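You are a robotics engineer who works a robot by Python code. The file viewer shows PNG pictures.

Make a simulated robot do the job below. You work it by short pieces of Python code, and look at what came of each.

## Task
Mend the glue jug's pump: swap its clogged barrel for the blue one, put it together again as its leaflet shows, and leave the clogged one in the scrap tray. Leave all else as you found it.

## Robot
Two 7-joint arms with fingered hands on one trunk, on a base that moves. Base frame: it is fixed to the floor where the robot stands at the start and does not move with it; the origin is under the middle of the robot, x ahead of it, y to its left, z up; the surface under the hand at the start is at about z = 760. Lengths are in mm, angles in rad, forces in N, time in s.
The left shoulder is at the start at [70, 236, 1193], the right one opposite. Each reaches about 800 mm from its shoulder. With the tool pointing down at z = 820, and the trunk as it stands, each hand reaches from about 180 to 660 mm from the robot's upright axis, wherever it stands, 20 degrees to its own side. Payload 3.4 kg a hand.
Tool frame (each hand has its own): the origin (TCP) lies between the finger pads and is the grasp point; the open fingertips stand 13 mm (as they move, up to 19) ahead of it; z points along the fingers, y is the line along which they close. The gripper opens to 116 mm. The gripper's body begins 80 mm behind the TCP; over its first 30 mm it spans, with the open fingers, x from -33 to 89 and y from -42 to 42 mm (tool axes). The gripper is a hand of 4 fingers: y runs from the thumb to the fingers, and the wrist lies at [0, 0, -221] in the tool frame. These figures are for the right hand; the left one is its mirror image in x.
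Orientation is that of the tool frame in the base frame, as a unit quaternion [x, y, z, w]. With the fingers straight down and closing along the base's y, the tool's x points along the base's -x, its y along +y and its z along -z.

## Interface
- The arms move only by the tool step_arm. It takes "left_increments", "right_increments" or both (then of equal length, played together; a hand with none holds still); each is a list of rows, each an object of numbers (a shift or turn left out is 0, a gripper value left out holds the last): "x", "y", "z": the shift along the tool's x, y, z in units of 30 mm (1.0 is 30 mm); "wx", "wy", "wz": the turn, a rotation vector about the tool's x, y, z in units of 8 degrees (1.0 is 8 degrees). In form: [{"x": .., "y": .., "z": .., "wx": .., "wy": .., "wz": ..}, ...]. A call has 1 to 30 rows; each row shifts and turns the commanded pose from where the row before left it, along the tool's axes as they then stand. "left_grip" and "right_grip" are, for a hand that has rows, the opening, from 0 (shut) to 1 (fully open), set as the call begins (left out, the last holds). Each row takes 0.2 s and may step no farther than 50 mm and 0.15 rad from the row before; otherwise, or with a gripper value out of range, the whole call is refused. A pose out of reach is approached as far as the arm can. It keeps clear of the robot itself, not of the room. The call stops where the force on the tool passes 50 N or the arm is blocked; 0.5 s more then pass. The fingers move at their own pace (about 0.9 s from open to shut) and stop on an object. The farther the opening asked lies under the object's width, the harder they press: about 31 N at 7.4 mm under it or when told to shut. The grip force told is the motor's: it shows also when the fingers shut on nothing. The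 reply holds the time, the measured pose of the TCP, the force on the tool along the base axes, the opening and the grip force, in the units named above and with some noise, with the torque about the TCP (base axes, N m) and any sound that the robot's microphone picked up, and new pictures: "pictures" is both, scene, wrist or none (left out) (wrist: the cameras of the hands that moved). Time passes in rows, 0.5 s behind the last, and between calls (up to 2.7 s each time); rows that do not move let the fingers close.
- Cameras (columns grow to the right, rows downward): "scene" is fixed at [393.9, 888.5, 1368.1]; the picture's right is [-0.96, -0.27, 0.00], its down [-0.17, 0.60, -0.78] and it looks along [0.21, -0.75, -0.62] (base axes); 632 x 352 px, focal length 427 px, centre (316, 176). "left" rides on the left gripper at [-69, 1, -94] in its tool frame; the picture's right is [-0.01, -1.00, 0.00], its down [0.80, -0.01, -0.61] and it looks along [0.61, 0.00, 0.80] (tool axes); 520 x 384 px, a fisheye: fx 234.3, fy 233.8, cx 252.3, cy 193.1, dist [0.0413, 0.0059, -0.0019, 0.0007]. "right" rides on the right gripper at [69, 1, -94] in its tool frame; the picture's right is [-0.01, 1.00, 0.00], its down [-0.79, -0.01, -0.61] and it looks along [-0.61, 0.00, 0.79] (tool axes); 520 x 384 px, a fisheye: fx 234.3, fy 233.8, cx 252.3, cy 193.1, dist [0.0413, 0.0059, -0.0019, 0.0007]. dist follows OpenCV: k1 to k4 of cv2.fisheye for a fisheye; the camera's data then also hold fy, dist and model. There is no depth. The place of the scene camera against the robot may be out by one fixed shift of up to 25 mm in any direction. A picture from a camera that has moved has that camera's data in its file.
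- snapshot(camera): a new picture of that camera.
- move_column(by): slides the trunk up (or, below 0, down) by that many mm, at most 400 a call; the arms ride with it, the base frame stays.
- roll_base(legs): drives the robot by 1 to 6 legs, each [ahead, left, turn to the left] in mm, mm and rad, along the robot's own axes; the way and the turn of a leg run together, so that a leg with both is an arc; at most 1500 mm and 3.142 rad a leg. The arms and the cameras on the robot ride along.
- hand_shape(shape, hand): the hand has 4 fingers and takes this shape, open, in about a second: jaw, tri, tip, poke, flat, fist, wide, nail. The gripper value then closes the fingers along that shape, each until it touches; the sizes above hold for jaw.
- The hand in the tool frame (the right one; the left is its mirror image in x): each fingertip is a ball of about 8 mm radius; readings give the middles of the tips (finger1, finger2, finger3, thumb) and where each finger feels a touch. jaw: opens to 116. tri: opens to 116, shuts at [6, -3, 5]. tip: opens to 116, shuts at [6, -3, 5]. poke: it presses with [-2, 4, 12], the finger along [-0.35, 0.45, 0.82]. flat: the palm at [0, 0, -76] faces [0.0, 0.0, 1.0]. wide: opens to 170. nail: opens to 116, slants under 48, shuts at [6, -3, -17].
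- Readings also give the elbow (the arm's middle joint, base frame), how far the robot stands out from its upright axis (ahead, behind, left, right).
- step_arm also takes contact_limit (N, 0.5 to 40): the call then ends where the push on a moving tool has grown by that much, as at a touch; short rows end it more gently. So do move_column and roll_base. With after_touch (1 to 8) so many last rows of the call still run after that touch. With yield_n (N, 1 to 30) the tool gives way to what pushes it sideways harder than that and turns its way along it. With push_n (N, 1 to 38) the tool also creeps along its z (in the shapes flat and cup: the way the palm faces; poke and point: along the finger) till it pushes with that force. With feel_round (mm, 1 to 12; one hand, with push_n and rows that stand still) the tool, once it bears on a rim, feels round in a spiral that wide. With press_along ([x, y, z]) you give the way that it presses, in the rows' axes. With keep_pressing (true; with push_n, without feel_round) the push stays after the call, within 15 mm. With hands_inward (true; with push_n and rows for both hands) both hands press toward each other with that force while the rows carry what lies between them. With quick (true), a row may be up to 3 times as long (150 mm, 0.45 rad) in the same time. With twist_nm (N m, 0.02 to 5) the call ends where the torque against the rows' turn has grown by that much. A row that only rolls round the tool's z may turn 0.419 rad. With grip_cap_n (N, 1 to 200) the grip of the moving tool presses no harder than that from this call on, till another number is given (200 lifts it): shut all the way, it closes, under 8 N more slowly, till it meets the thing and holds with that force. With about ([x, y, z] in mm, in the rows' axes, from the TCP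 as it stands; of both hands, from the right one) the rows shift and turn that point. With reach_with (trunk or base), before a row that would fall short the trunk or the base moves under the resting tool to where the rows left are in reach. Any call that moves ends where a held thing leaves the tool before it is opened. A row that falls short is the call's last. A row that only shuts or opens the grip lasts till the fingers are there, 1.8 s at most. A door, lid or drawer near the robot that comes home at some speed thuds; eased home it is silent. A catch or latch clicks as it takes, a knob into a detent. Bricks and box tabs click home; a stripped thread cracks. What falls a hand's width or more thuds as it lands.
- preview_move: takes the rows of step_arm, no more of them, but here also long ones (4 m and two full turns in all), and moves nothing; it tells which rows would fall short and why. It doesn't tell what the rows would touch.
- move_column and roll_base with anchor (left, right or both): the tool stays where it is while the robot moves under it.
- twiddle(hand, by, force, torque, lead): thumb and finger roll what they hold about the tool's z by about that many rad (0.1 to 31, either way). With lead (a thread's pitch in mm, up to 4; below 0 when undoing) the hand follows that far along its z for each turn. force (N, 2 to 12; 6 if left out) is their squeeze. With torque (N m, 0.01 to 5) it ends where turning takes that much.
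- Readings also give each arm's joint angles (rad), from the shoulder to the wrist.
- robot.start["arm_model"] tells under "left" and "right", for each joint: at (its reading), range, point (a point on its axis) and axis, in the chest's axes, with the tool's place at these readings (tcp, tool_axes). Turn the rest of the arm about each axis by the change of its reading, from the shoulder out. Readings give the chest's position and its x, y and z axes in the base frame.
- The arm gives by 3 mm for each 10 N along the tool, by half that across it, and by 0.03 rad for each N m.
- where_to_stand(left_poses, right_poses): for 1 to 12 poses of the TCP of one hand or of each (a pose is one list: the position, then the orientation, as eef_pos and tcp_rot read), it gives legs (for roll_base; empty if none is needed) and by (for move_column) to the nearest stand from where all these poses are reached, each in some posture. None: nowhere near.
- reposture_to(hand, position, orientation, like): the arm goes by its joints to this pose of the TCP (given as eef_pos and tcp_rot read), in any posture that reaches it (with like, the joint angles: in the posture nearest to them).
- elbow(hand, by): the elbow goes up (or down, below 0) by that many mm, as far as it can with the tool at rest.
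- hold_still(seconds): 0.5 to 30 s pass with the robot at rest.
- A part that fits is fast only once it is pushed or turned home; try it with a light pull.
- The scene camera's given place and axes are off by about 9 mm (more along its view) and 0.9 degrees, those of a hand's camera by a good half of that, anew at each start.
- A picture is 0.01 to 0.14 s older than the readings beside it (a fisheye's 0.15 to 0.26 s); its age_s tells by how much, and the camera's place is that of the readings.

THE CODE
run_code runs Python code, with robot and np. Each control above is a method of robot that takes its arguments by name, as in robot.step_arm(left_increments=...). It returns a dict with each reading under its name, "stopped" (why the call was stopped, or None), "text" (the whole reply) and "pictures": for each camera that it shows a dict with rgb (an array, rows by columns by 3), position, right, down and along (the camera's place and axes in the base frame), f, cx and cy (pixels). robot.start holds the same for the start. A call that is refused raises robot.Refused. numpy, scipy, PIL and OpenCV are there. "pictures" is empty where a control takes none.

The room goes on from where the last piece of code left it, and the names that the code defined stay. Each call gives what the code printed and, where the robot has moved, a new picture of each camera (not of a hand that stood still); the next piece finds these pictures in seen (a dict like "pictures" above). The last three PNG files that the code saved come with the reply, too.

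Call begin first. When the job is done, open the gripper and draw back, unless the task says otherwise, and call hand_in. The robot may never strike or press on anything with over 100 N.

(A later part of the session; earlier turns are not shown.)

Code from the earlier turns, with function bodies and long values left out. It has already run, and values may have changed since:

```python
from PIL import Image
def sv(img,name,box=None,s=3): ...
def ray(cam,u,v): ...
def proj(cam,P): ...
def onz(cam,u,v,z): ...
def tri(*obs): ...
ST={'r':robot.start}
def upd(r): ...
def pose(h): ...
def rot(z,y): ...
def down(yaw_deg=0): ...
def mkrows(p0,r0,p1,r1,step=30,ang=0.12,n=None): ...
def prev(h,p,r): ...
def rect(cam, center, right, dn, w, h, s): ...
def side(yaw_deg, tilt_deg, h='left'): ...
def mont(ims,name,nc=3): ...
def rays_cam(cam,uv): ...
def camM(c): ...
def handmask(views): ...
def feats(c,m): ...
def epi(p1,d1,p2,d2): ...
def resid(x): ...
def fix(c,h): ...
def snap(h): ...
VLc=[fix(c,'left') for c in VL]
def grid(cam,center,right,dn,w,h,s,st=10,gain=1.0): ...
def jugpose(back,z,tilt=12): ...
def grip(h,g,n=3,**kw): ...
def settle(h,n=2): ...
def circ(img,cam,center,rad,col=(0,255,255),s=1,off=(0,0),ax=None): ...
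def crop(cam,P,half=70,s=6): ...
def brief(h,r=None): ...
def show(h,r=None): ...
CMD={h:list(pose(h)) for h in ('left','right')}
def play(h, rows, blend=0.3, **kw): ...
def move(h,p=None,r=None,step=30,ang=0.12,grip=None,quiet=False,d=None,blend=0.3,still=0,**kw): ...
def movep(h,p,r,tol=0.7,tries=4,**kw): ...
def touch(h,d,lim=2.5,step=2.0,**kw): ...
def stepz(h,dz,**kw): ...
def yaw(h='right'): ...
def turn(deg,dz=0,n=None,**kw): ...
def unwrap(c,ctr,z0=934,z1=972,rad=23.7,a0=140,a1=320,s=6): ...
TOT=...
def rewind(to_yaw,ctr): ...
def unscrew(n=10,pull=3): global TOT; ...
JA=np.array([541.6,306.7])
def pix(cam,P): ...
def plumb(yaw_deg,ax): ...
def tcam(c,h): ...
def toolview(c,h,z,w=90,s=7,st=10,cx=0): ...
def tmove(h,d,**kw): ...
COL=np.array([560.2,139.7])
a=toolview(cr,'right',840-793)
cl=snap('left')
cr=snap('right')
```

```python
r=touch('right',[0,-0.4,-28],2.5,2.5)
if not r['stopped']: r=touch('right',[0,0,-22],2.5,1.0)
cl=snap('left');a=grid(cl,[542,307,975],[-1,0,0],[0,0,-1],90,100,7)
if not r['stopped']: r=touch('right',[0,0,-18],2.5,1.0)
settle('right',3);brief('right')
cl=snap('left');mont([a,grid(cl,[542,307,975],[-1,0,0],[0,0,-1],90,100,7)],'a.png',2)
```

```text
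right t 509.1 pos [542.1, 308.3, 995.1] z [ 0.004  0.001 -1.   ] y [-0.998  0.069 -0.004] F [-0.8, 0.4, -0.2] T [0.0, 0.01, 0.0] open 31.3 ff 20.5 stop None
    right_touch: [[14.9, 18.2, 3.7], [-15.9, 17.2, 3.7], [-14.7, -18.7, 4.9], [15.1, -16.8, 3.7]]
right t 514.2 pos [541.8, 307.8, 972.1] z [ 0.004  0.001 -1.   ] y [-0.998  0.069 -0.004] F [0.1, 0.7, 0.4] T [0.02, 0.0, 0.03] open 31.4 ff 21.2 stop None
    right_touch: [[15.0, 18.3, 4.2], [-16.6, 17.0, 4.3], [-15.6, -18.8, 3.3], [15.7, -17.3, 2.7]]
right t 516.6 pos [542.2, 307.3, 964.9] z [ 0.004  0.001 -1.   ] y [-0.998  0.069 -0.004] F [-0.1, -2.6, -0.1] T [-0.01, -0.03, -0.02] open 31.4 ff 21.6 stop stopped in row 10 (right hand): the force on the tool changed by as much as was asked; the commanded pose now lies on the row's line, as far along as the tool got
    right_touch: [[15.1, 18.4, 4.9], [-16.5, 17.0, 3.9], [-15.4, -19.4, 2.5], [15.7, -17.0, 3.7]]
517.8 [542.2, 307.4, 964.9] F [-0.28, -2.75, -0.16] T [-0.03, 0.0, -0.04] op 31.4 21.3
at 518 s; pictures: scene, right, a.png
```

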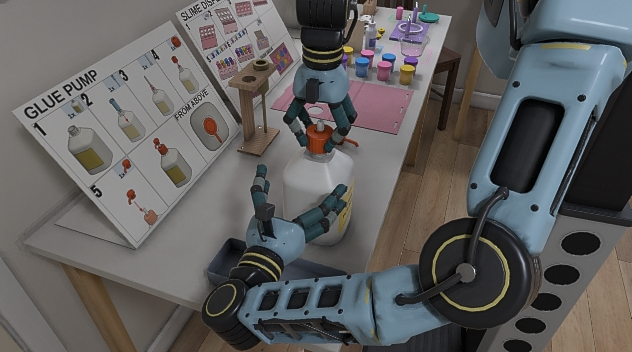

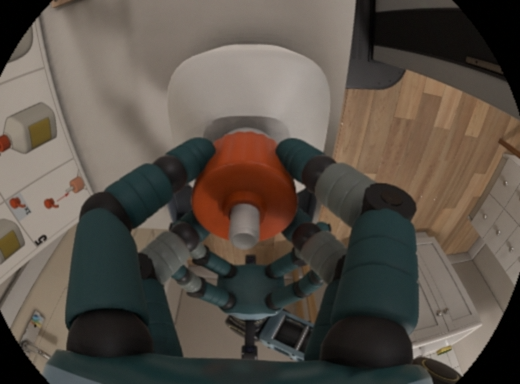

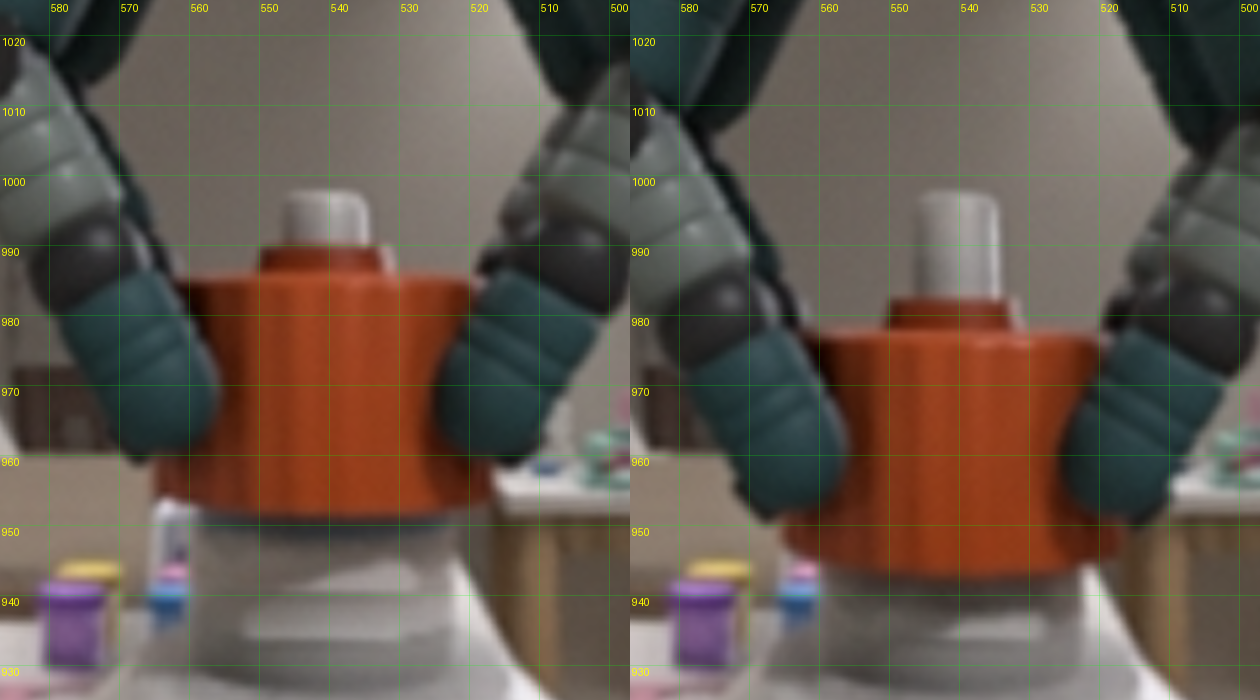

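```python
def screw(n,deg=20,push=3,lim=0.3,grip_min=26):
    global TOT
    for i in range(n):
        r=ST['r'];f=r.get('right_mean force',r['right_wrist_force'])
        if r['right_joint angles'][6]+np.radians(deg)>2.97:break
        dz=np.clip(-3*deg/360+(f[2]-push)*0.2,-1.0,0.6)
        lat=np.clip(np.array([f[0],f[1],0])*0.12,-0.6,0.6)
        lt=CMD['right'][1].inv().apply(lat)
        k=max(1,int(np.ceil(deg/7.5)))
        rows=[{'x':float(lt[0]/30),'y':float(lt[1]/30)}]+[{'wz':deg/8/k,'z':float(-dz/30/k)}]*k+[{},{}]
        r=play('right',rows,blend=0,twist_nm=lim);TOT+=deg
        print('yaw %.0f'%yaw(),end=' ');brief('right')
        if r['stopped'] or abs(r['right_ft_torque'][2])>lim or r['right_opening']<grip_min:break
    print('TOT',TOT);return r
TOT=0
stepz('right',1.0)
screw(3,20)
cl=snap('left');Image.fromarray(grid(cl,[542,307,975],[-1,0,0],[0,0,-1],90,100,7)).save('a.png')
```

```text
519.1 [542.2, 307.3, 964.4] F [-0.2, -3.06, -0.3] T [-0.04, -0.01, -0.03] op 31.4 22.3 
yaw 66 520.9 [541.8, 306.0, 962.9] F [1.67, -1.84, 0.9] T [-0.05, 0.03, 0.01] op 31.4 22.2 
yaw 46 522.8 [541.9, 306.2, 962.6] F [1.1, -2.4, 3.04] T [-0.03, 0.0, 0.04] op 31.4 22.4 
yaw 26 524.6 [542.0, 306.1, 962.5] F [1.94, 0.41, 1.56] T [0.05, 0.02, 0.01] op 31.4 21.6 
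TOT 60
at 525 s; pictures: scene, right, a.png
```

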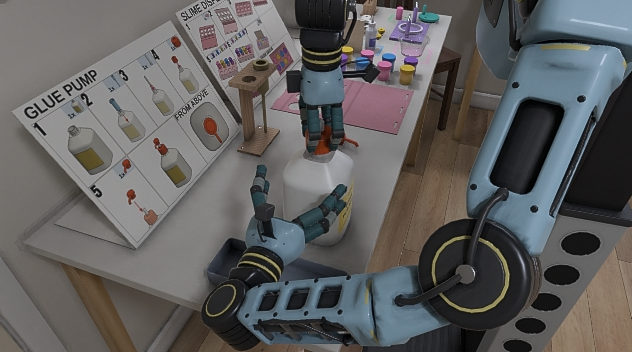

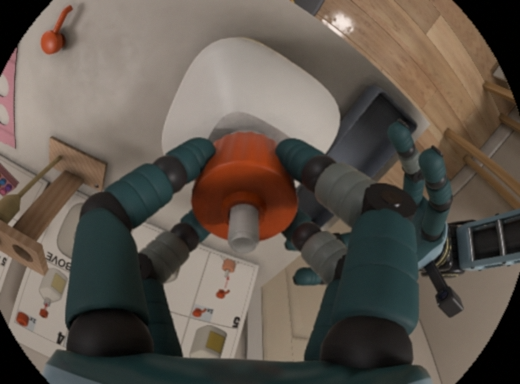

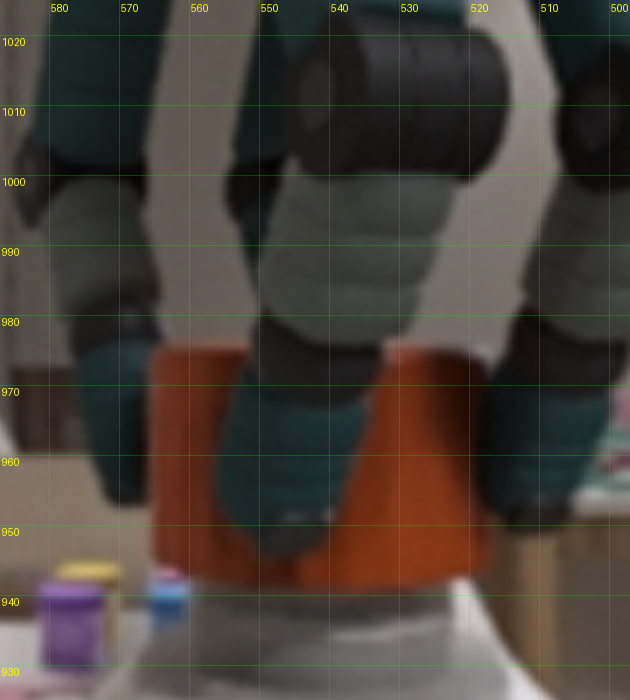

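```python
grip('right',0.48,n=3)
CMD['right']=list(pose('right'))
move('left',*jugpose(130,900),quiet=True)
upd(robot.hand_shape(shape='wide',hand='left'))
move('left',*jugpose(90,848),quiet=True)
move('left',*jugpose(30,845),contact_limit=4,step=10)
for g in [0.75,0.70,0.66,0.62,0.6]: r=grip('left',g)
```

```text
right t 526.2 pos [541.0, 306.0, 961.5] z [ 0.    -0.002 -1.   ] y [-0.44   0.898 -0.002] F [0.1, 0.3, 0.0] T [0.0, -0.01, -0.02] open 55.9 ff 0.1 stop None
    tips [[19.0, 35.3, 5.6], [-19.0, 36.0, 5.2], [-19.1, -36.6, 5.1], [18.2, -35.9, 4.8]]
left t 532.4 pos [545.6, 336.3, 844.4] z [-0.078 -0.974 -0.211] y [ 0.997 -0.081  0.001] F [0.3, -0.7, 0.1] T [-0.02, -0.01, 0.03] open 169.4 ff 0.1 stop None
left t 534.0 pos [545.5, 336.2, 844.5] z [-0.077 -0.975 -0.21 ] y [ 0.997 -0.08   0.003] F [-0.3, 0.0, 1.0] T [0.01, 0.0, -0.01] open 125.3 ff 0.0 stop None
    tips [[-19.7, 71.4, 1.5], [19.6, 71.8, 1.4], [19.5, -71.4, 2.3], [-19.6, -71.9, 2.2]]
left t 535.4 pos [545.5, 336.3, 844.5] z [-0.08  -0.974 -0.21 ] y [ 0.997 -0.081  0.   ] F [0.5, 0.4, -0.1] T [-0.01, 0.04, 0.0] open 120.3 ff 0.0 stop None
    tips [[-19.6, 68.3, 4.1], [18.9, 67.0, 3.6], [18.4, -67.2, 4.0], [-19.2, -68.4, 4.0]]
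left t 536.9 pos [545.1, 336.4, 844.9] z [-0.073 -0.975 -0.21 ] y [ 0.997 -0.076  0.003] F [-0.6, 2.1, -0.2] T [0.03, -0.05, -0.05] open 113.3 ff 6.2 stop None
    left_touch: [[-19.4, 59.3, 3.4], [17.9, 57.9, 7.5], [18.0, -58.0, 6.9], [-18.7, -60.0, 1.9]]
    tips [[-18.6, 66.6, 4.5], [19.0, 62.2, 4.9], [18.4, -64.5, 4.8], [-18.1, -66.0, 4.4]]
left t 538.1 pos [545.4, 337.6, 845.0] z [-0.075 -0.974 -0.212] y [ 0.997 -0.078  0.003] F [-2.2, 3.6, -0.6] T [0.07, -0.07, -0.12] open 112.4 ff 29.1 stop None
    left_touch: [[-18.9, 58.5, 4.4], [17.7, 58.6, 7.1], [18.1, -57.7, 7.0], [-19.2, -58.2, 3.5]]
    tips [[-18.4, 64.0, 4.8], [18.8, 61.9, 6.3], [18.9, -62.3, 5.4], [-17.8, -64.3, 4.8]]
left t 538.9 pos [545.4, 337.6, 845.0] z [-0.075 -0.974 -0.212] y [ 0.997 -0.078  0.003] F [-1.7, 4.2, -0.5] T [0.1, -0.03, -0.09] open 112.4 ff 31.3 stop None
    left_touch: [[-18.7, 59.0, 4.4], [18.0, 58.0, 6.8], [18.0, -58.1, 7.0], [-18.4, -58.9, 2.4]]
    tips [[-18.4, 64.0, 4.8], [18.8, 61.9, 6.3], [19.3, -61.7, 5.1], [-17.8, -64.3, 4.8]]
at 539 s; pictures: scene, right, left
```

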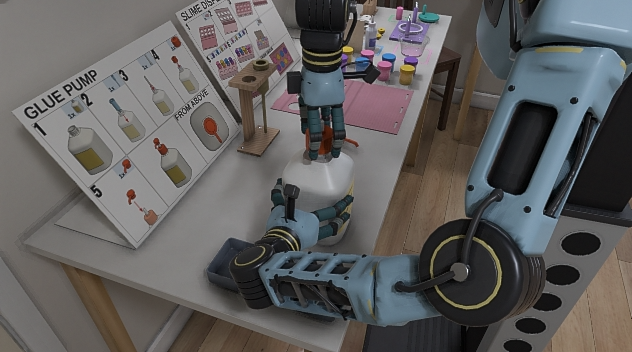

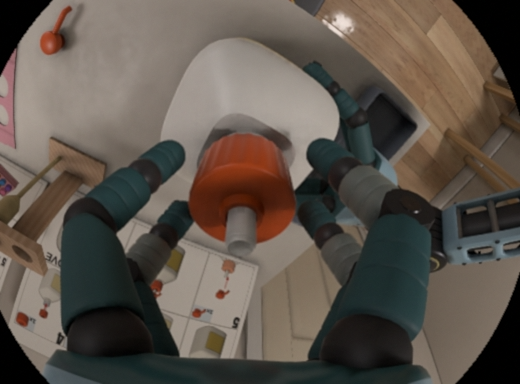

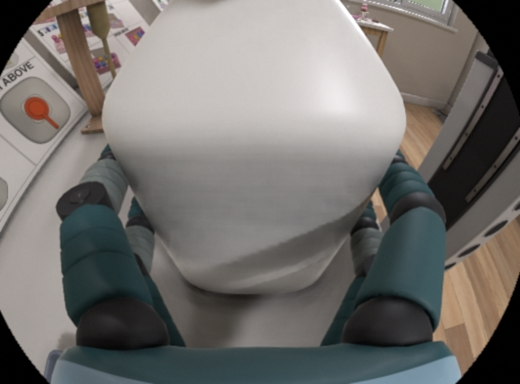

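```python
def rewind(to_yaw,ctr,g=0.21):
    grip('right',0.48,n=3)
    CMD['right']=list(pose('right'))
    d=to_yaw-yaw();n=int(np.ceil(abs(d)/18))
    play('right',[{'wz':-d/8/n}]*n)
    move('right',ctr,down(to_yaw),still=2)
    grip('right',0.3,n=2);grip('right',g,n=3)
rewind(320,[542.2,305.3,962])
screw(10,30)
```

```text
right t 539.6 pos [541.1, 306.4, 961.5] z [ 0.    -0.002 -1.   ] y [-0.44   0.898 -0.002] F [-0.1, 0.6, 0.0] T [-0.05, 0.01, 0.03] open 55.9 ff 0.1 stop None
    tips [[19.0, 35.3, 5.6], [-19.0, 36.0, 5.2], [-19.1, -36.6, 5.1], [18.2, -35.9, 4.8]]
right t 544.6 pos [544.0, 305.9, 963.0] z [ 0.002  0.006 -1.   ] y [0.641 0.767 0.006] F [-0.6, -0.4, 0.7] T [-0.04, 0.02, 0.0] open 55.9 ff 0.1 stop None
right t 546.2 pos [543.5, 305.2, 962.8] z [ 0.001  0.004 -1.   ] y [0.64  0.769 0.004] F [1.1, 0.7, 1.2] T [0.0, 0.02, 0.05] open 34.8 ff 2.4 stop None
    right_touch: [[14.9, 19.4, 4.0], [-13.8, 18.2, 4.5], [-13.1, -18.4, 4.0], [14.3, -20.5, 3.9]]
    tips [[19.7, 25.1, 3.8], [-18.0, 23.0, 4.5], [-19.7, -23.9, 3.5], [18.9, -24.2, 5.4]]
right t 547.2 pos [544.2, 305.1, 961.1] z [ 0.003  0.001 -1.   ] y [0.641 0.767 0.003] F [1.8, 0.8, -0.3] T [0.0, -0.08, 0.05] open 33.7 ff 31.2 stop None
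    right_touch: [[14.4, 18.1, 3.5], [-15.5, 16.7, 3.3], [-14.6, -16.7, 2.8], [16.0, -17.7, 2.5]]
    tips [[20.2, 21.9, 2.5], [-18.3, 20.1, 3.1], [-19.3, -21.2, 2.6], [18.8, -22.0, 1.7]]
yaw 290 548.9 [544.1, 304.7, 960.8] F [-1.26, -1.27, 0.31] T [-0.05, -0.09, 0.04] op 33.7 30.6 
yaw 260 550.8 [543.4, 304.8, 960.7] F [-1.54, -3.85, 1.86] T [-0.03, -0.03, 0.06] op 34.0 30.7 
yaw 230 552.9 [542.9, 304.8, 960.5] F [-1.29, -3.81, 1.12] T [-0.08, -0.01, 0.01] op 34.0 30.9 
yaw 200 554.9 [540.8, 304.7, 960.3] F [-3.59, -1.89, 0.59] T [-0.03, 0.02, 0.05] op 33.7 31.2 
yaw 170 557.0 [540.3, 304.8, 960.0] F [-2.12, 1.71, 3.62] T [0.01, -0.01, 0.06] op 33.3 31.0 
yaw 140 559.0 [540.5, 305.0, 959.9] F [-1.86, 2.77, 0.39] T [0.0, 0.0, 0.03] op 33.7 30.7 
yaw 110 561.1 [541.0, 304.5, 959.3] F [0.62, 2.45, 3.58] T [0.0, -0.05, 0.04] op 33.4 30.5 
yaw 80 563.1 [541.4, 304.8, 959.1] F [1.2, 3.77, 1.2] T [-0.02, -0.05, 0.02] op 33.2 31.1 
yaw 50 565.2 [542.5, 306.2, 959.3] F [2.61, 0.35, 3.71] T [-0.06, -0.02, 0.04] op 33.2 30.9 
yaw 20 567.2 [543.1, 306.7, 959.4] F [2.28, 1.01, 4.39] T [-0.12, 0.03, 0.07] op 33.1 31.2 
TOT 360
at 567 s; pictures: scene, right
```

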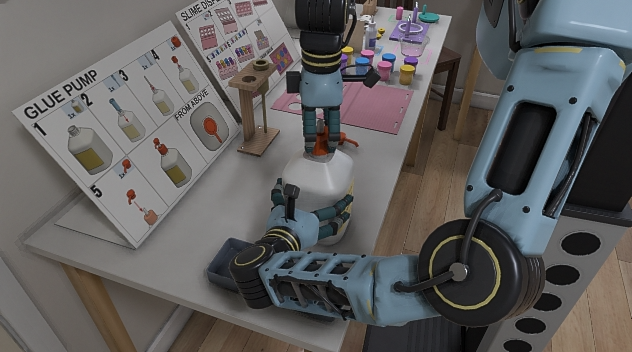

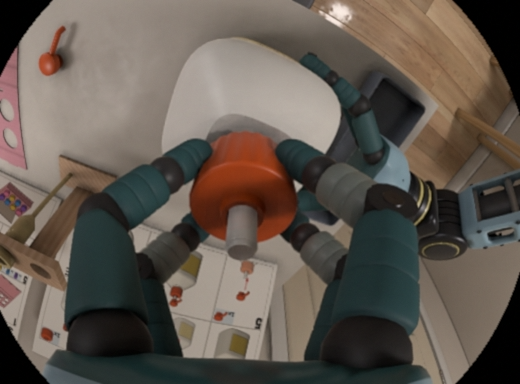

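```python
rewind(320,[542.2,305.3,959.5])
r=screw(10,30,lim=0.22)
if not r['stopped'] and abs(r['right_ft_torque'][2])<0.15:
    rewind(320,[542.2,305.3,957])
    r=screw(10,30,lim=0.22)
```

```text
right t 569.2 pos [542.7, 306.6, 959.6] z [ 0.003 -0.004 -1.   ] y [-0.341  0.94  -0.004] F [0.0, 0.1, -0.5] T [0.0, 0.02, 0.02] open 55.8 ff 0.1 stop None
    tips [[19.5, 36.0, 5.6], [-19.3, 36.1, 4.5], [-19.2, -35.9, 3.2], [17.7, -36.5, 5.5]]
right t 574.1 pos [540.9, 304.3, 957.1] z [-0.002  0.007 -1.   ] y [0.64  0.769 0.004] F [-0.4, 0.3, -0.5] T [-0.01, -0.04, -0.03] open 55.8 ff 0.0 stop None
right t 575.5 pos [541.2, 304.1, 957.3] z [-0.002  0.007 -1.   ] y [0.64  0.769 0.004] F [0.7, 0.5, 0.9] T [0.01, -0.05, 0.0] open 35.6 ff 0.0 stop None
    right_touch: [-, [-14.1, 20.6, 4.4], -, -]
    tips [[18.7, 27.1, 5.0], [-19.4, 25.9, 5.5], [-19.0, -25.4, 5.1], [18.6, -26.1, 5.0]]
right t 577.0 pos [542.1, 304.7, 956.1] z [ 0.002  0.006 -1.   ] y [0.64  0.769 0.006] F [1.7, 1.8, -0.3] T [0.0, -0.12, -0.06] open 31.0 ff 28.2 stop None
    right_touch: [[15.9, 18.0, 3.4], [-16.4, 19.0, 4.2], [-15.3, -17.0, 4.9], [15.6, -15.8, 2.6]]
    tips [[18.6, 21.9, 3.9], [-18.7, 23.0, 4.4], [-19.5, -21.3, 3.5], [19.8, -19.3, 3.0]]
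yaw 290 578.6 [542.2, 305.2, 955.8] F [-0.68, 0.46, 0.31] T [-0.01, -0.17, 0.05] op 30.9 28.3 
yaw 260 580.5 [542.4, 305.3, 957.1] F [0.35, 3.85, 0.8] T [0.01, 0.02, 0.04] op 31.0 28.7 
yaw 230 582.6 [542.8, 305.5, 956.9] F [-0.31, -0.14, 1.92] T [-0.01, -0.01, -0.02] op 30.7 27.1 
yaw 200 584.6 [543.3, 306.2, 956.3] F [3.2, 0.83, 1.56] T [-0.01, -0.02, 0.04] op 30.7 26.5 
yaw 170 586.7 [543.6, 305.9, 956.0] F [2.7, 0.61, 1.94] T [-0.04, -0.02, 0.05] op 30.8 27.4 
yaw 140 588.7 [543.7, 305.7, 955.8] F [-0.06, -1.02, 1.45] T [0.04, -0.09, 0.05] op 30.8 27.1 
yaw 110 590.8 [543.2, 305.7, 955.2] F [0.25, 0.01, 4.58] T [-0.01, -0.13, 0.04] op 30.4 24.9 
yaw 80 592.8 [543.0, 305.6, 955.1] F [-0.37, -1.92, 2.77] T [-0.1, -0.02, 0.03] op 30.4 24.5 
yaw 50 594.9 [542.7, 305.6, 954.8] F [0.17, -3.43, 2.09] T [-0.17, -0.04, 0.06] op 30.4 25.3 
yaw 20 596.9 [542.5, 303.7, 953.0] F [-1.02, -0.18, 4.11] T [-0.1, 0.05, 0.01] op 30.5 24.9 
TOT 660
right t 599.4 pos [542.8, 303.7, 952.8] z [-0.     0.002 -1.   ] y [-0.343  0.939  0.002] F [0.1, -0.1, 0.1] T [-0.02, 0.01, -0.01] open 55.7 ff 0.0 stop None
    tips [[19.0, 35.9, 4.0], [-19.0, 36.3, 3.6], [-19.2, -36.0, 5.3], [18.3, -35.5, 5.3]]
right t 604.3 pos [542.5, 306.2, 956.6] z [ 0.003  0.003 -1.   ] y [0.645 0.765 0.004] F [-0.1, 0.8, -0.1] T [0.02, -0.03, -0.01] open 55.8 ff 0.1 stop None
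right t 606.0 pos [542.4, 306.2, 956.5] z [ 0.003  0.003 -1.   ] y [0.645 0.765 0.004] F [-0.1, 0.0, 1.0] T [-0.03, 0.01, 0.02] open 34.5 ff 0.0 stop None
    tips [[19.0, 26.0, 5.1], [-19.5, 25.6, 5.6], [-19.4, -25.9, 4.6], [18.9, -25.2, 3.9]]
right t 607.4 pos [541.8, 306.0, 956.4] z [ 0.005  0.002 -1.   ] y [0.643 0.766 0.005] F [0.3, 0.3, -0.2] T [0.0, -0.04, 0.02] open 30.2 ff 16.3 stop None
    right_touch: [[14.8, 18.3, 3.4], [-15.8, 19.3, 4.7], [-16.2, -18.3, 5.1], [16.0, -15.7, 2.9]]
    tips [[18.5, 20.5, 4.0], [-19.0, 23.3, 3.8], [-19.9, -23.5, 5.1], [18.9, -19.4, 3.4]]
yaw 290 609.5 [542.0, 306.5, 956.0] F [1.37, 0.3, 0.29] T [-0.04, -0.09, 0.08] op 30.1 24.1 
yaw 260 611.5 [542.3, 307.3, 955.3] F [2.44, 0.18, 1.34] T [-0.03, -0.04, 0.03] op 29.6 23.3 
yaw 230 613.6 [543.7, 305.8, 955.9] F [2.98, 0.25, 1.04] T [-0.02, -0.01, 0.08] op 29.7 22.6 
yaw 200 615.6 [544.1, 305.5, 955.7] F [3.25, -2.06, 1.56] T [0.0, 0.0, 0.06] op 30.0 22.9 
yaw 170 617.7 [543.9, 304.4, 955.4] F [3.34, -2.67, 4.36] T [-0.02, -0.03, 0.02] op 30.0 23.3 
yaw 140 619.7 [544.3, 304.1, 954.9] F [0.32, -3.54, 1.89] T [-0.05, -0.01, 0.01] op 30.0 22.8 
yaw 110 621.8 [543.9, 303.8, 954.7] F [-1.53, -3.72, 1.94] T [-0.04, -0.03, 0.06] op 30.0 23.0 
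yaw 80 623.8 [542.8, 303.8, 954.2] F [-2.42, -3.86, 4.75] T [-0.03, -0.03, 0.05] op 30.1 22.9 
yaw 50 625.9 [541.9, 303.6, 953.7] F [-2.44, -3.49, 4.53] T [-0.04, -0.05, 0.02] op 30.0 23.4 
yaw 20 627.9 [541.5, 304.1, 953.6] F [-2.34, -0.43, 2.94] T [-0.06, 0.03, 0.07] op 30.0 23.7 
TOT 960
at 628 s; pictures: scene, right
```

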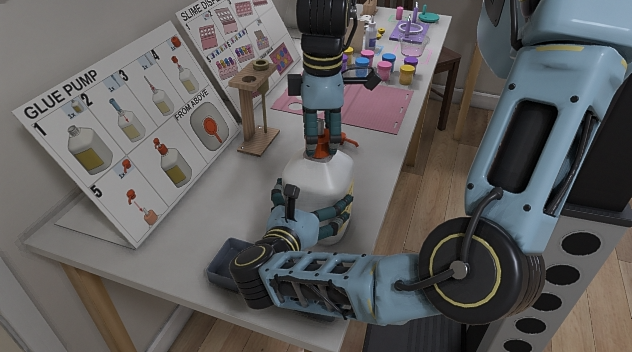

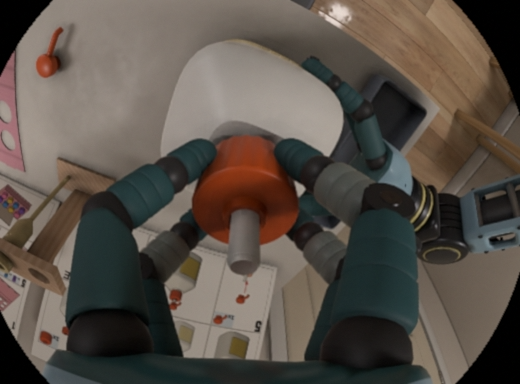

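```python
rewind(320,[542.6,305.0,953.5],g=0.19)
r=screw(22,12,lim=0.2)
print(r['right_fingertips'],r['left_ft_torque'])
```

```text
right t 629.5 pos [543.6, 305.4, 953.2] z [ 0.003  0.005 -1.   ] y [-0.344  0.939  0.003] F [0.4, 0.1, 0.3] T [-0.04, 0.0, -0.01] open 55.4 ff 0.1 stop None
    tips [[19.7, 36.2, 5.7], [-18.9, 37.1, 4.0], [-19.3, -35.8, 4.6], [18.9, -36.0, 5.0]]
right t 634.9 pos [541.7, 304.3, 953.0] z [-0.002  0.001 -1.   ] y [ 0.645  0.765 -0.001] F [0.0, 0.1, 0.3] T [-0.02, 0.02, 0.0] open 55.7 ff 0.0 stop None
right t 636.3 pos [541.7, 304.3, 953.0] z [-0.002  0.001 -1.   ] y [ 0.645  0.765 -0.001] F [-0.2, 1.1, 0.6] T [-0.01, -0.02, 0.06] open 35.8 ff 0.1 stop None
    tips [[19.0, 27.3, 4.8], [-19.1, 27.4, 4.7], [-18.6, -27.7, 5.4], [18.8, -26.2, 4.8]]
right t 638.1 pos [542.7, 304.0, 951.7] z [ 0.  0. -1.] y [0.645 0.765 0.   ] F [1.2, 0.6, -2.6] T [0.04, -0.12, 0.05] open 29.8 ff 31.8 stop None
    right_touch: [[14.4, 17.9, 3.5], [-15.2, 17.4, 4.2], [-14.6, -18.2, 4.7], [16.4, -16.0, 3.4]]
    tips [[18.8, 21.3, 4.2], [-18.6, 20.3, 3.6], [-18.2, -21.1, 4.0], [20.4, -18.9, 4.1]]
yaw 308 639.7 [542.9, 303.7, 951.7] F [-1.26, -0.72, -2.18] T [0.05, -0.07, -0.03] op 29.9 31.3 
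yaw 296 641.4 [542.9, 303.8, 951.3] F [0.1, -0.16, 0.01] T [-0.01, -0.12, 0.03] op 30.0 30.9 
yaw 284 643.0 [542.8, 303.9, 951.3] F [2.22, 0.96, 0.01] T [0.02, -0.07, 0.0] op 29.7 31.1 
yaw 272 645.6 [542.5, 304.3, 951.3] F [-0.7, 0.72, 1.79] T [-0.01, -0.02, 0.06] op 29.8 31.1 
yaw 260 647.2 [542.6, 304.3, 951.3] F [-1.72, 2.19, 3.99] T [-0.03, -0.01, 0.02] op 29.8 30.9 
yaw 248 648.9 [542.6, 304.4, 951.1] F [0.81, 0.78, 4.24] T [0.01, -0.01, 0.01] op 29.8 30.7 
yaw 236 650.5 [542.6, 304.5, 951.0] F [0.57, 0.9, 4.39] T [0.0, -0.02, 0.02] op 29.8 31.3 
yaw 224 652.2 [542.7, 304.4, 951.0] F [1.87, 0.91, 2.3] T [0.0, -0.02, 0.04] op 29.8 30.9 
yaw 212 653.8 [542.8, 304.4, 950.8] F [0.26, 1.32, 3.76] T [0.04, -0.06, 0.08] op 29.8 30.9 
yaw 200 655.5 [542.8, 304.4, 950.8] F [2.52, 0.15, 2.09] T [0.04, -0.03, 0.06] op 29.8 31.3 
yaw 188 657.1 [544.1, 304.8, 948.8] F [0.03, -0.54, 4.48] T [0.04, -0.06, 0.15] op 29.8 31.5 
yaw 177 658.9 [544.2, 304.8, 949.0] F [-0.39, -0.46, 4.36] T [0.07, -0.02, 0.21] op 29.7 30.6 stopped in row 5 (right hand): the torque grew by the amount asked; the commanded pose is now the measured one
TOT 1104
[[18.8, 21.3, 4.2], [-18.6, 20.3, 3.6], [-18.2, -21.1, 4.0], [18.3, -20.2, 3.0]] [0.05, -0.05, -0.08]
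at 659 s; pictures: scene, right
```

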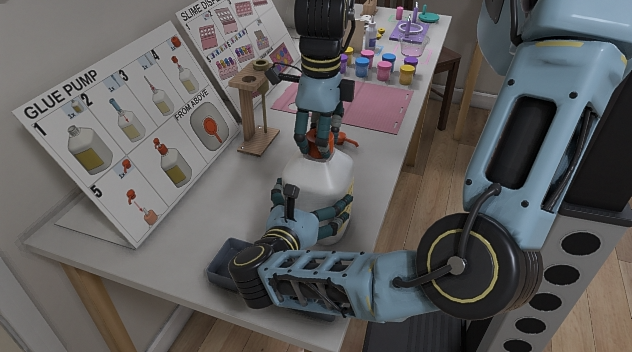

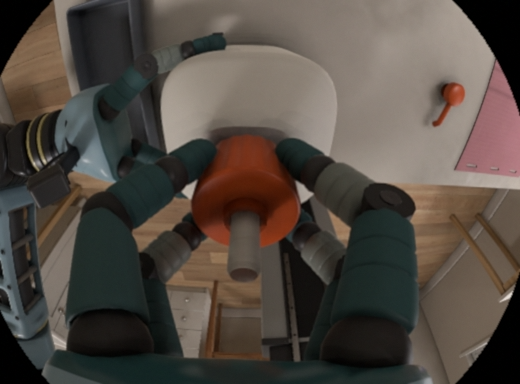

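```python
ims=[]
for i in range(10):
    r=play('right',[{'wz':3/8},{},{}],blend=0);TOT+=3
    print('yaw %.1f'%yaw(),end=' ');brief('right');print('      ',r['right_fingertips'],r['left_ft_torque'])
    if r['right_ft_torque'][2]>0.45 or r['right_opening']<26.5 or 'heard' in r['text']:break
```

```text
yaw 174.3 660.1 [544.3, 304.8, 948.9] F [-1.33, -0.02, 1.16] T [0.05, -0.01, 0.41] op 29.9 31.3 
       [[18.8, 21.3, 4.2], [-18.6, 20.3, 3.6], [-18.2, -21.1, 4.0], [18.3, -20.2, 3.0]] [0.01, -0.05, -0.18]
yaw 171.4 661.4 [544.2, 304.7, 948.9] F [1.69, 1.31, 1.99] T [0.05, -0.08, 0.46] op 29.9 31.3 
       [[18.8, 21.3, 4.2], [-18.6, 20.3, 3.6], [-18.2, -21.1, 4.0], [18.3, -20.2, 3.0]] [0.05, -0.08, -0.26]
at 661 s; pictures: scene, right
```

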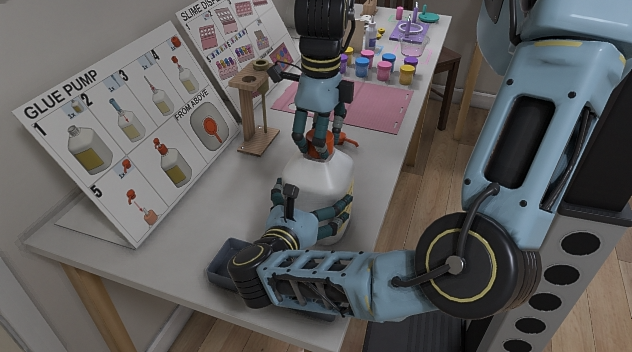

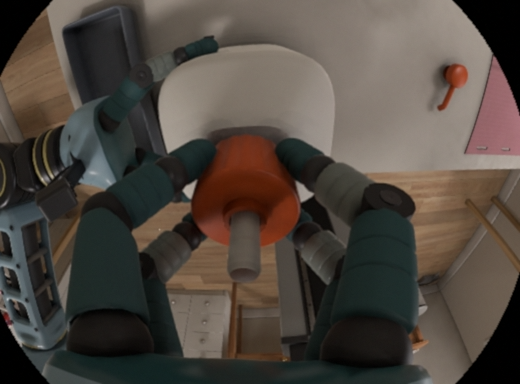

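```python
r=play('right',[{'wz':3/8},{},{}],blend=0);TOT+=3
print('yaw %.1f'%yaw(),end=' ');brief('right');print('      ',r['right_fingertips'],r['left_ft_torque'])
grip('right',0.3,n=3);grip('right',0.5,n=3)
CMD['right']=list(pose('right'))
move('right',d=[0,0,90],step=12,quiet=True)
grip('left',0.68,n=3);grip('left',0.8,n=2);grip('left',1.0,n=3)
CMD['left']=list(pose('left'))
move('left',*jugpose(110,850),step=12,quiet=True)
upd(robot.hand_shape(shape='jaw',hand='left'))
move('left',[549,400,925],side(-94.5,-8),still=3)
move('right',[*JA,1050],down(86),still=3)
cl=snap('left');cr=snap('right')
mont([grid(VLc[-1],[542,309,965],[-1,0,0],[0,0,-1],80,100,7),grid(cl,[542,305,965],[-1,0,0],[0,0,-1],80,100,7),grid(cr,[542,305,968],[0,-1,0],[-1,0,0],80,100,7)],'a.png',3)
Image.fromarray(grid(cr,[542,305,885],[0,-1,0],[-1,0,0],180,180,4)).save('b.png')
```

```text
yaw 168.4 662.6 [544.3, 304.7, 948.9] F [-0.24, 0.68, 2.04] T [0.01, -0.05, 0.51] op 29.9 30.8 
       [[18.8, 21.3, 4.2], [-18.6, 20.3, 3.6], [-18.2, -21.1, 4.0], [18.3, -20.2, 3.0]] [0.02, -0.04, -0.29]
right t 664.0 pos [544.3, 304.6, 948.8] z [-0.004 -0.004 -1.   ] y [-0.217 -0.976  0.004] F [1.0, 0.6, 1.8] T [0.03, 0.0, 0.04] open 34.8 ff 0.0 stop None
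    right_touch: [[14.8, 18.8, 4.8], [-14.3, 18.8, 3.9], [-14.8, -18.9, 4.3], [15.7, -17.6, 4.2]]
    tips [[19.4, 24.0, 4.2], [-18.9, 24.2, 3.8], [-19.5, -24.0, 4.3], [19.3, -23.2, 4.2]]
right t 665.4 pos [544.2, 304.4, 948.3] z [-0.004 -0.004 -1.   ] y [-0.217 -0.976  0.004] F [0.1, 0.2, -0.4] T [-0.01, -0.01, -0.01] open 58.2 ff 0.1 stop None
    tips [[19.5, 36.7, 4.4], [-18.8, 36.3, 3.8], [-19.2, -37.1, 5.0], [19.3, -37.2, 5.4]]
left t 668.8 pos [545.4, 337.7, 845.5] z [-0.076 -0.975 -0.209] y [ 0.997 -0.079  0.004] F [-1.6, 1.5, -0.2] T [0.02, 0.02, -0.04] open 116.7 ff 0.0 stop None
    left_touch: [[-19.5, 60.7, 5.4], [18.0, 58.2, 8.1], [18.1, -57.9, 7.5], [-19.0, -58.6, 4.0]]
    tips [[-19.5, 67.3, 4.0], [19.1, 64.3, 4.5], [19.6, -64.1, 4.9], [-18.0, -65.5, 4.8]]
left t 669.8 pos [545.6, 337.2, 845.4] z [-0.073 -0.975 -0.21 ] y [ 0.997 -0.076  0.003] F [0.4, -1.5, -0.1] T [-0.03, 0.0, -0.04] open 136.5 ff 0.1 stop None
    tips [[-19.4, 76.5, -2.0], [19.1, 76.1, -1.6], [18.9, -76.2, -1.8], [-17.4, -76.0, -1.6]]
left t 671.0 pos [545.6, 337.3, 845.5] z [-0.073 -0.975 -0.21 ] y [ 0.997 -0.076  0.003] F [0.0, 0.0, -0.2] T [0.01, 0.03, 0.02] open 170.1 ff 0.1 stop None
    tips [[-19.1, 94.7, -14.2], [18.7, 94.3, -14.4], [19.4, -94.9, -14.0], [-17.9, -94.3, -12.4]]
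left t 675.1 pos [549.8, 400.1, 926.6] z [-0.089 -0.987  0.135] y [ 0.996 -0.089  0.003] F [-0.9, 0.7, 0.4] T [0.0, 0.01, -0.02] open 116.0 ff 0.1 stop None
right t 678.2 pos [540.9, 307.7, 1050.9] z [ 0.008 -0.003 -1.   ] y [-0.997  0.073 -0.009] F [0.9, 0.3, 0.7] T [0.02, 0.0, 0.03] open 58.2 ff 0.0 stop None
at 678 s; pictures: scene, right, left, a.png, b.png
```

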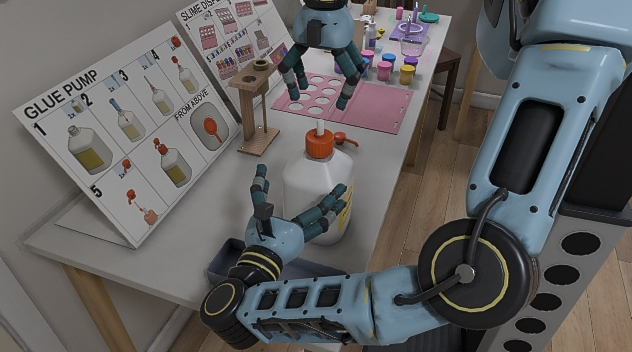

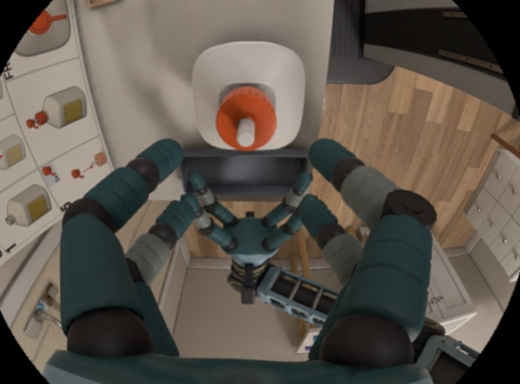

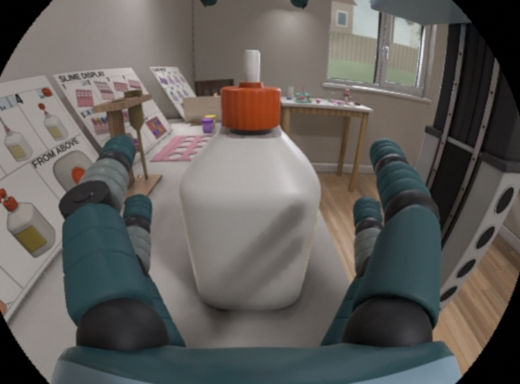

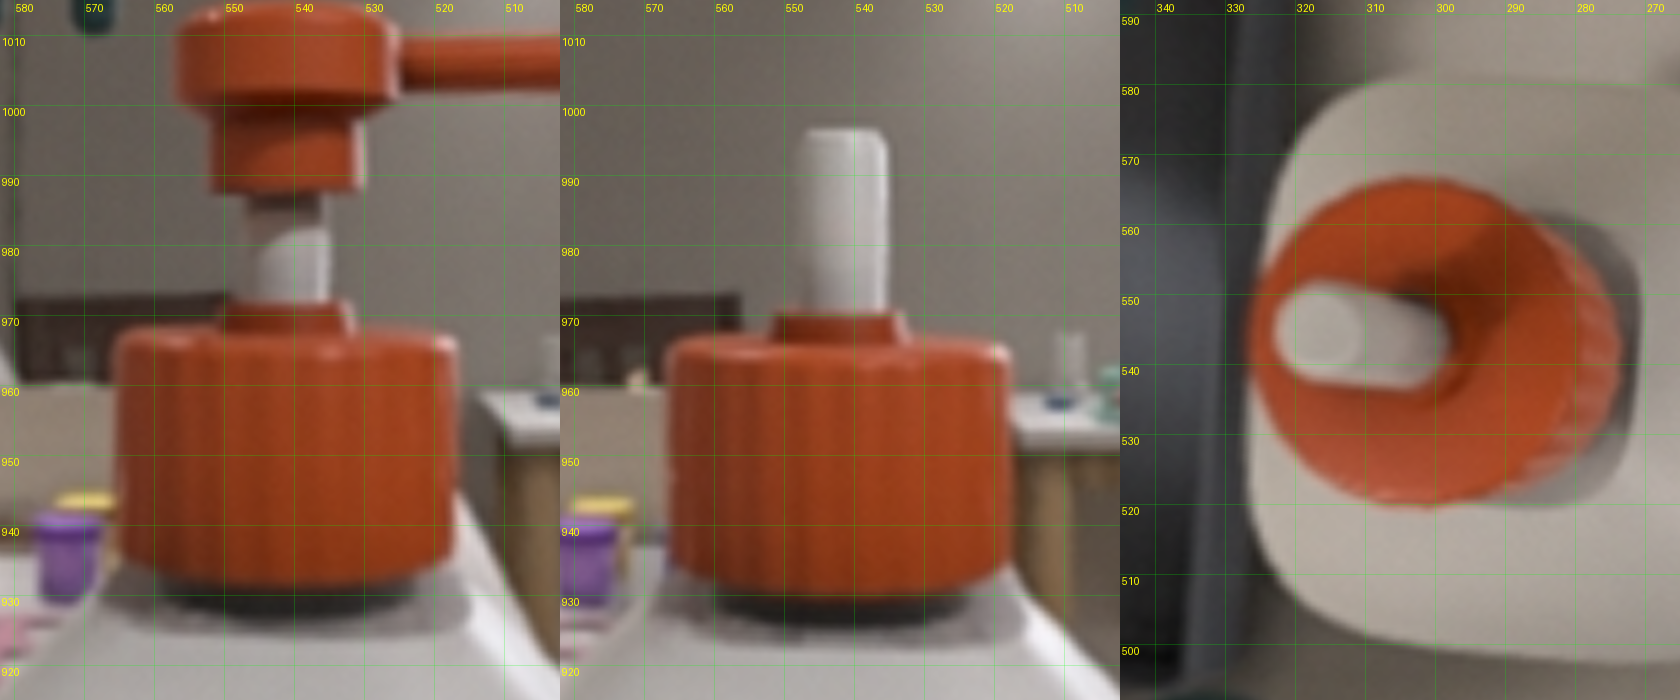

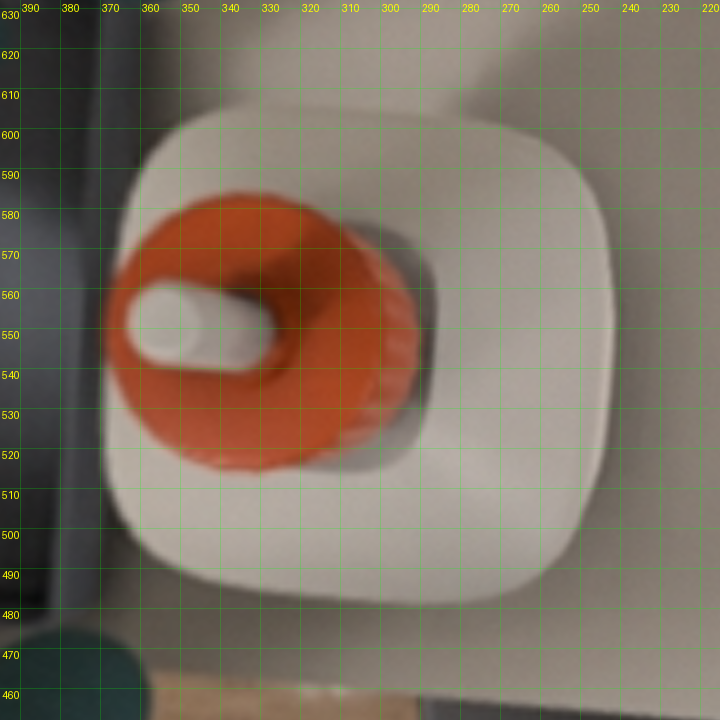

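```python
JA=np.array([543.2,304.8])
HD=np.array([561.2,29.])
move('right',[*HD,1040],down(76),quiet=True,grip=0.6)
move('right',[*HD,830],down(76),step=20,still=3)
cr=snap('right')
mont([grid(cr,[545,30,785],[0,-1,0],[-1,0,0],100,100,7),grid(cr,[545,30,779],[0,-1,0],[-1,0,0],100,100,7)],'a.png',2)
```

```text
right t 684.4 pos [561.3, 30.1, 829.4] z [ 0.002  0.004 -1.   ] y [-0.97   0.243 -0.001] F [0.7, 0.3, 0.1] T [0.0, -0.02, 0.0] open 69.2 ff 0.0 stop None
at 684 s; pictures: scene, right, a.png
```

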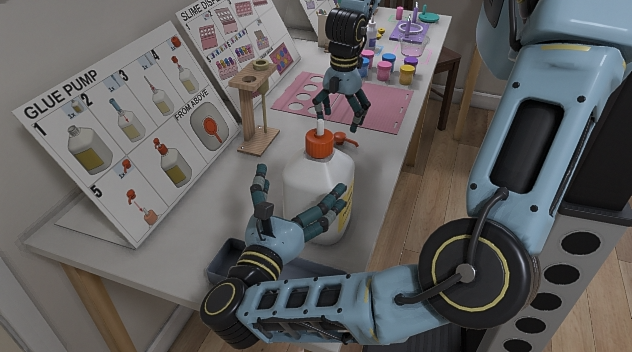

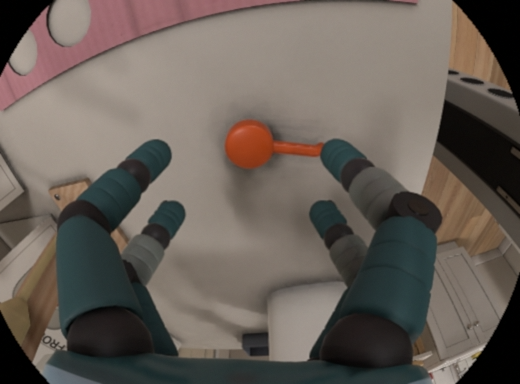

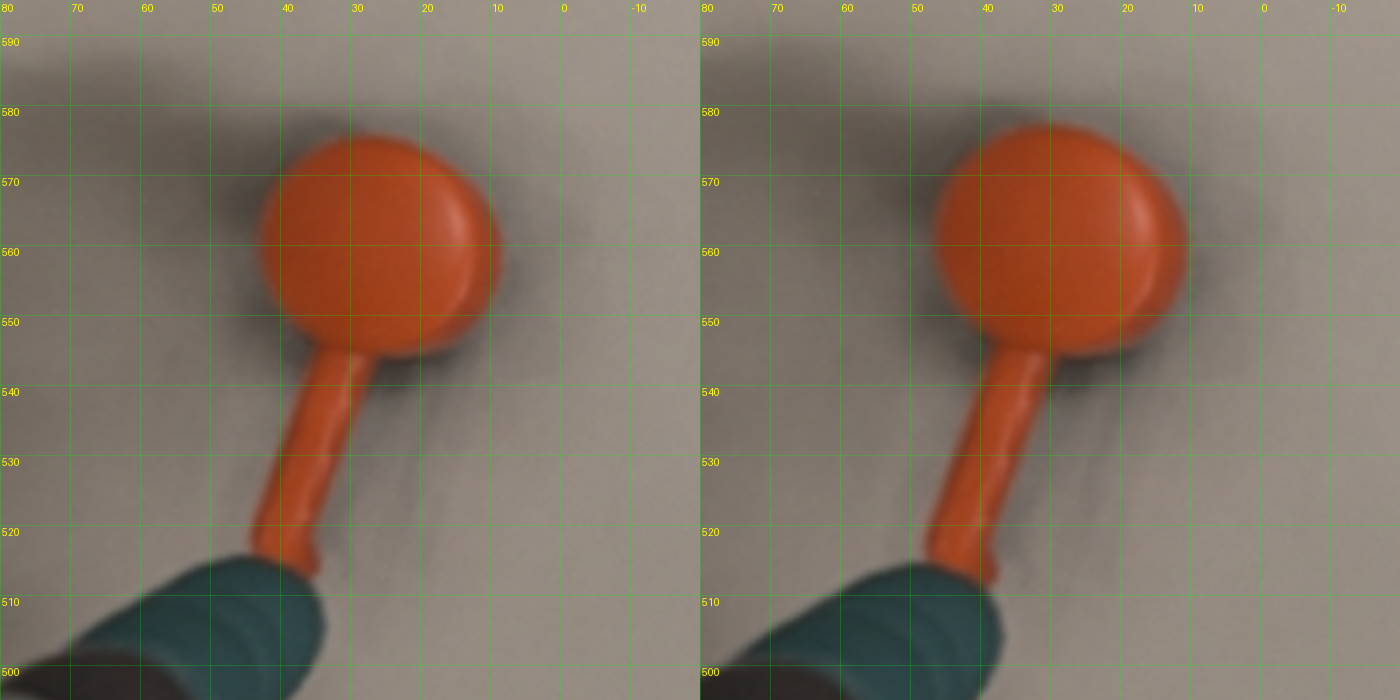

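```python
HD=np.array([560.5,28.3])
move('right',[*HD,810],down(71),grip=0.28,step=10,quiet=True)
move('right',[*HD,783],down(71),step=5,contact_limit=3,still=3)
cr=snap('right');a=toolview(cr,'right',-2)
for g in [0.13,0.09,0.06,0.03]: grip('right',g,n=3)
cr=snap('right');mont([a,toolview(cr,'right',-2)],'a.png',2)
```

```text
right t 687.4 pos [559.5, 29.3, 782.1] z [-0.002  0.003 -1.   ] y [-0.947  0.321  0.003] F [0.3, -1.0, 0.2] T [0.02, -0.01, 0.0] open 31.5 ff 0.1 stop None
right t 689.3 pos [559.6, 29.4, 782.0] z [-0.002  0.003 -1.   ] y [-0.947  0.321  0.003] F [0.3, -0.4, 0.6] T [0.01, -0.01, 0.0] open 15.4 ff 0.8 stop None
    right_touch: [[12.4, 8.9, 4.1], -, [-13.0, -7.9, 3.9], -]
    tips [[19.6, 14.8, 4.0], [-19.1, 13.6, 3.7], [-19.0, -13.7, 2.9], [19.1, -15.6, 4.5]]
right t 690.7 pos [559.6, 29.4, 782.0] z [-0.002  0.003 -1.   ] y [-0.947  0.321  0.003] F [0.5, -0.3, 0.6] T [-0.05, -0.03, -0.01] open 12.1 ff 8.9 stop None
    right_touch: [[15.4, 4.8, 2.2], [-15.0, 1.3, 1.5], [-14.4, -7.0, 1.8], [16.2, -3.8, 0.6]]
    tips [[19.1, 8.3, 2.2], [-18.9, 4.8, 1.2], [-19.0, -10.6, 1.2], [18.9, -6.2, 1.5]]
right t 691.7 pos [559.5, 29.3, 782.0] z [-0.002  0.003 -1.   ] y [-0.947  0.321  0.003] F [0.0, -0.5, 0.3] T [0.0, 0.02, -0.01] open 12.2 ff 22.6 stop None
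    right_touch: [[15.2, 4.3, 1.1], [-16.6, 0.5, 0.2], [-14.9, -7.3, 1.9], [15.6, -6.2, 3.8]]
    tips [[19.5, 7.3, 0.8], [-19.4, 3.0, 0.2], [-19.0, -10.6, 1.2], [18.8, -5.1, 0.1]]
right t 692.5 pos [559.5, 29.3, 782.0] z [-0.002  0.003 -1.   ] y [-0.947  0.321  0.003] F [-0.1, 0.3, 0.1] T [-0.01, 0.0, -0.02] open 12.5 ff 30.9 stop None
    right_touch: [[15.4, 4.0, 1.4], -, [-15.1, -6.1, 0.9], [15.3, -4.3, 3.4]]
    tips [[19.5, 7.3, 0.8], [-18.9, 2.2, -1.0], [-19.7, -8.6, 1.5], [18.8, -5.1, 0.1]]
at 693 s; pictures: scene, right, a.png
```

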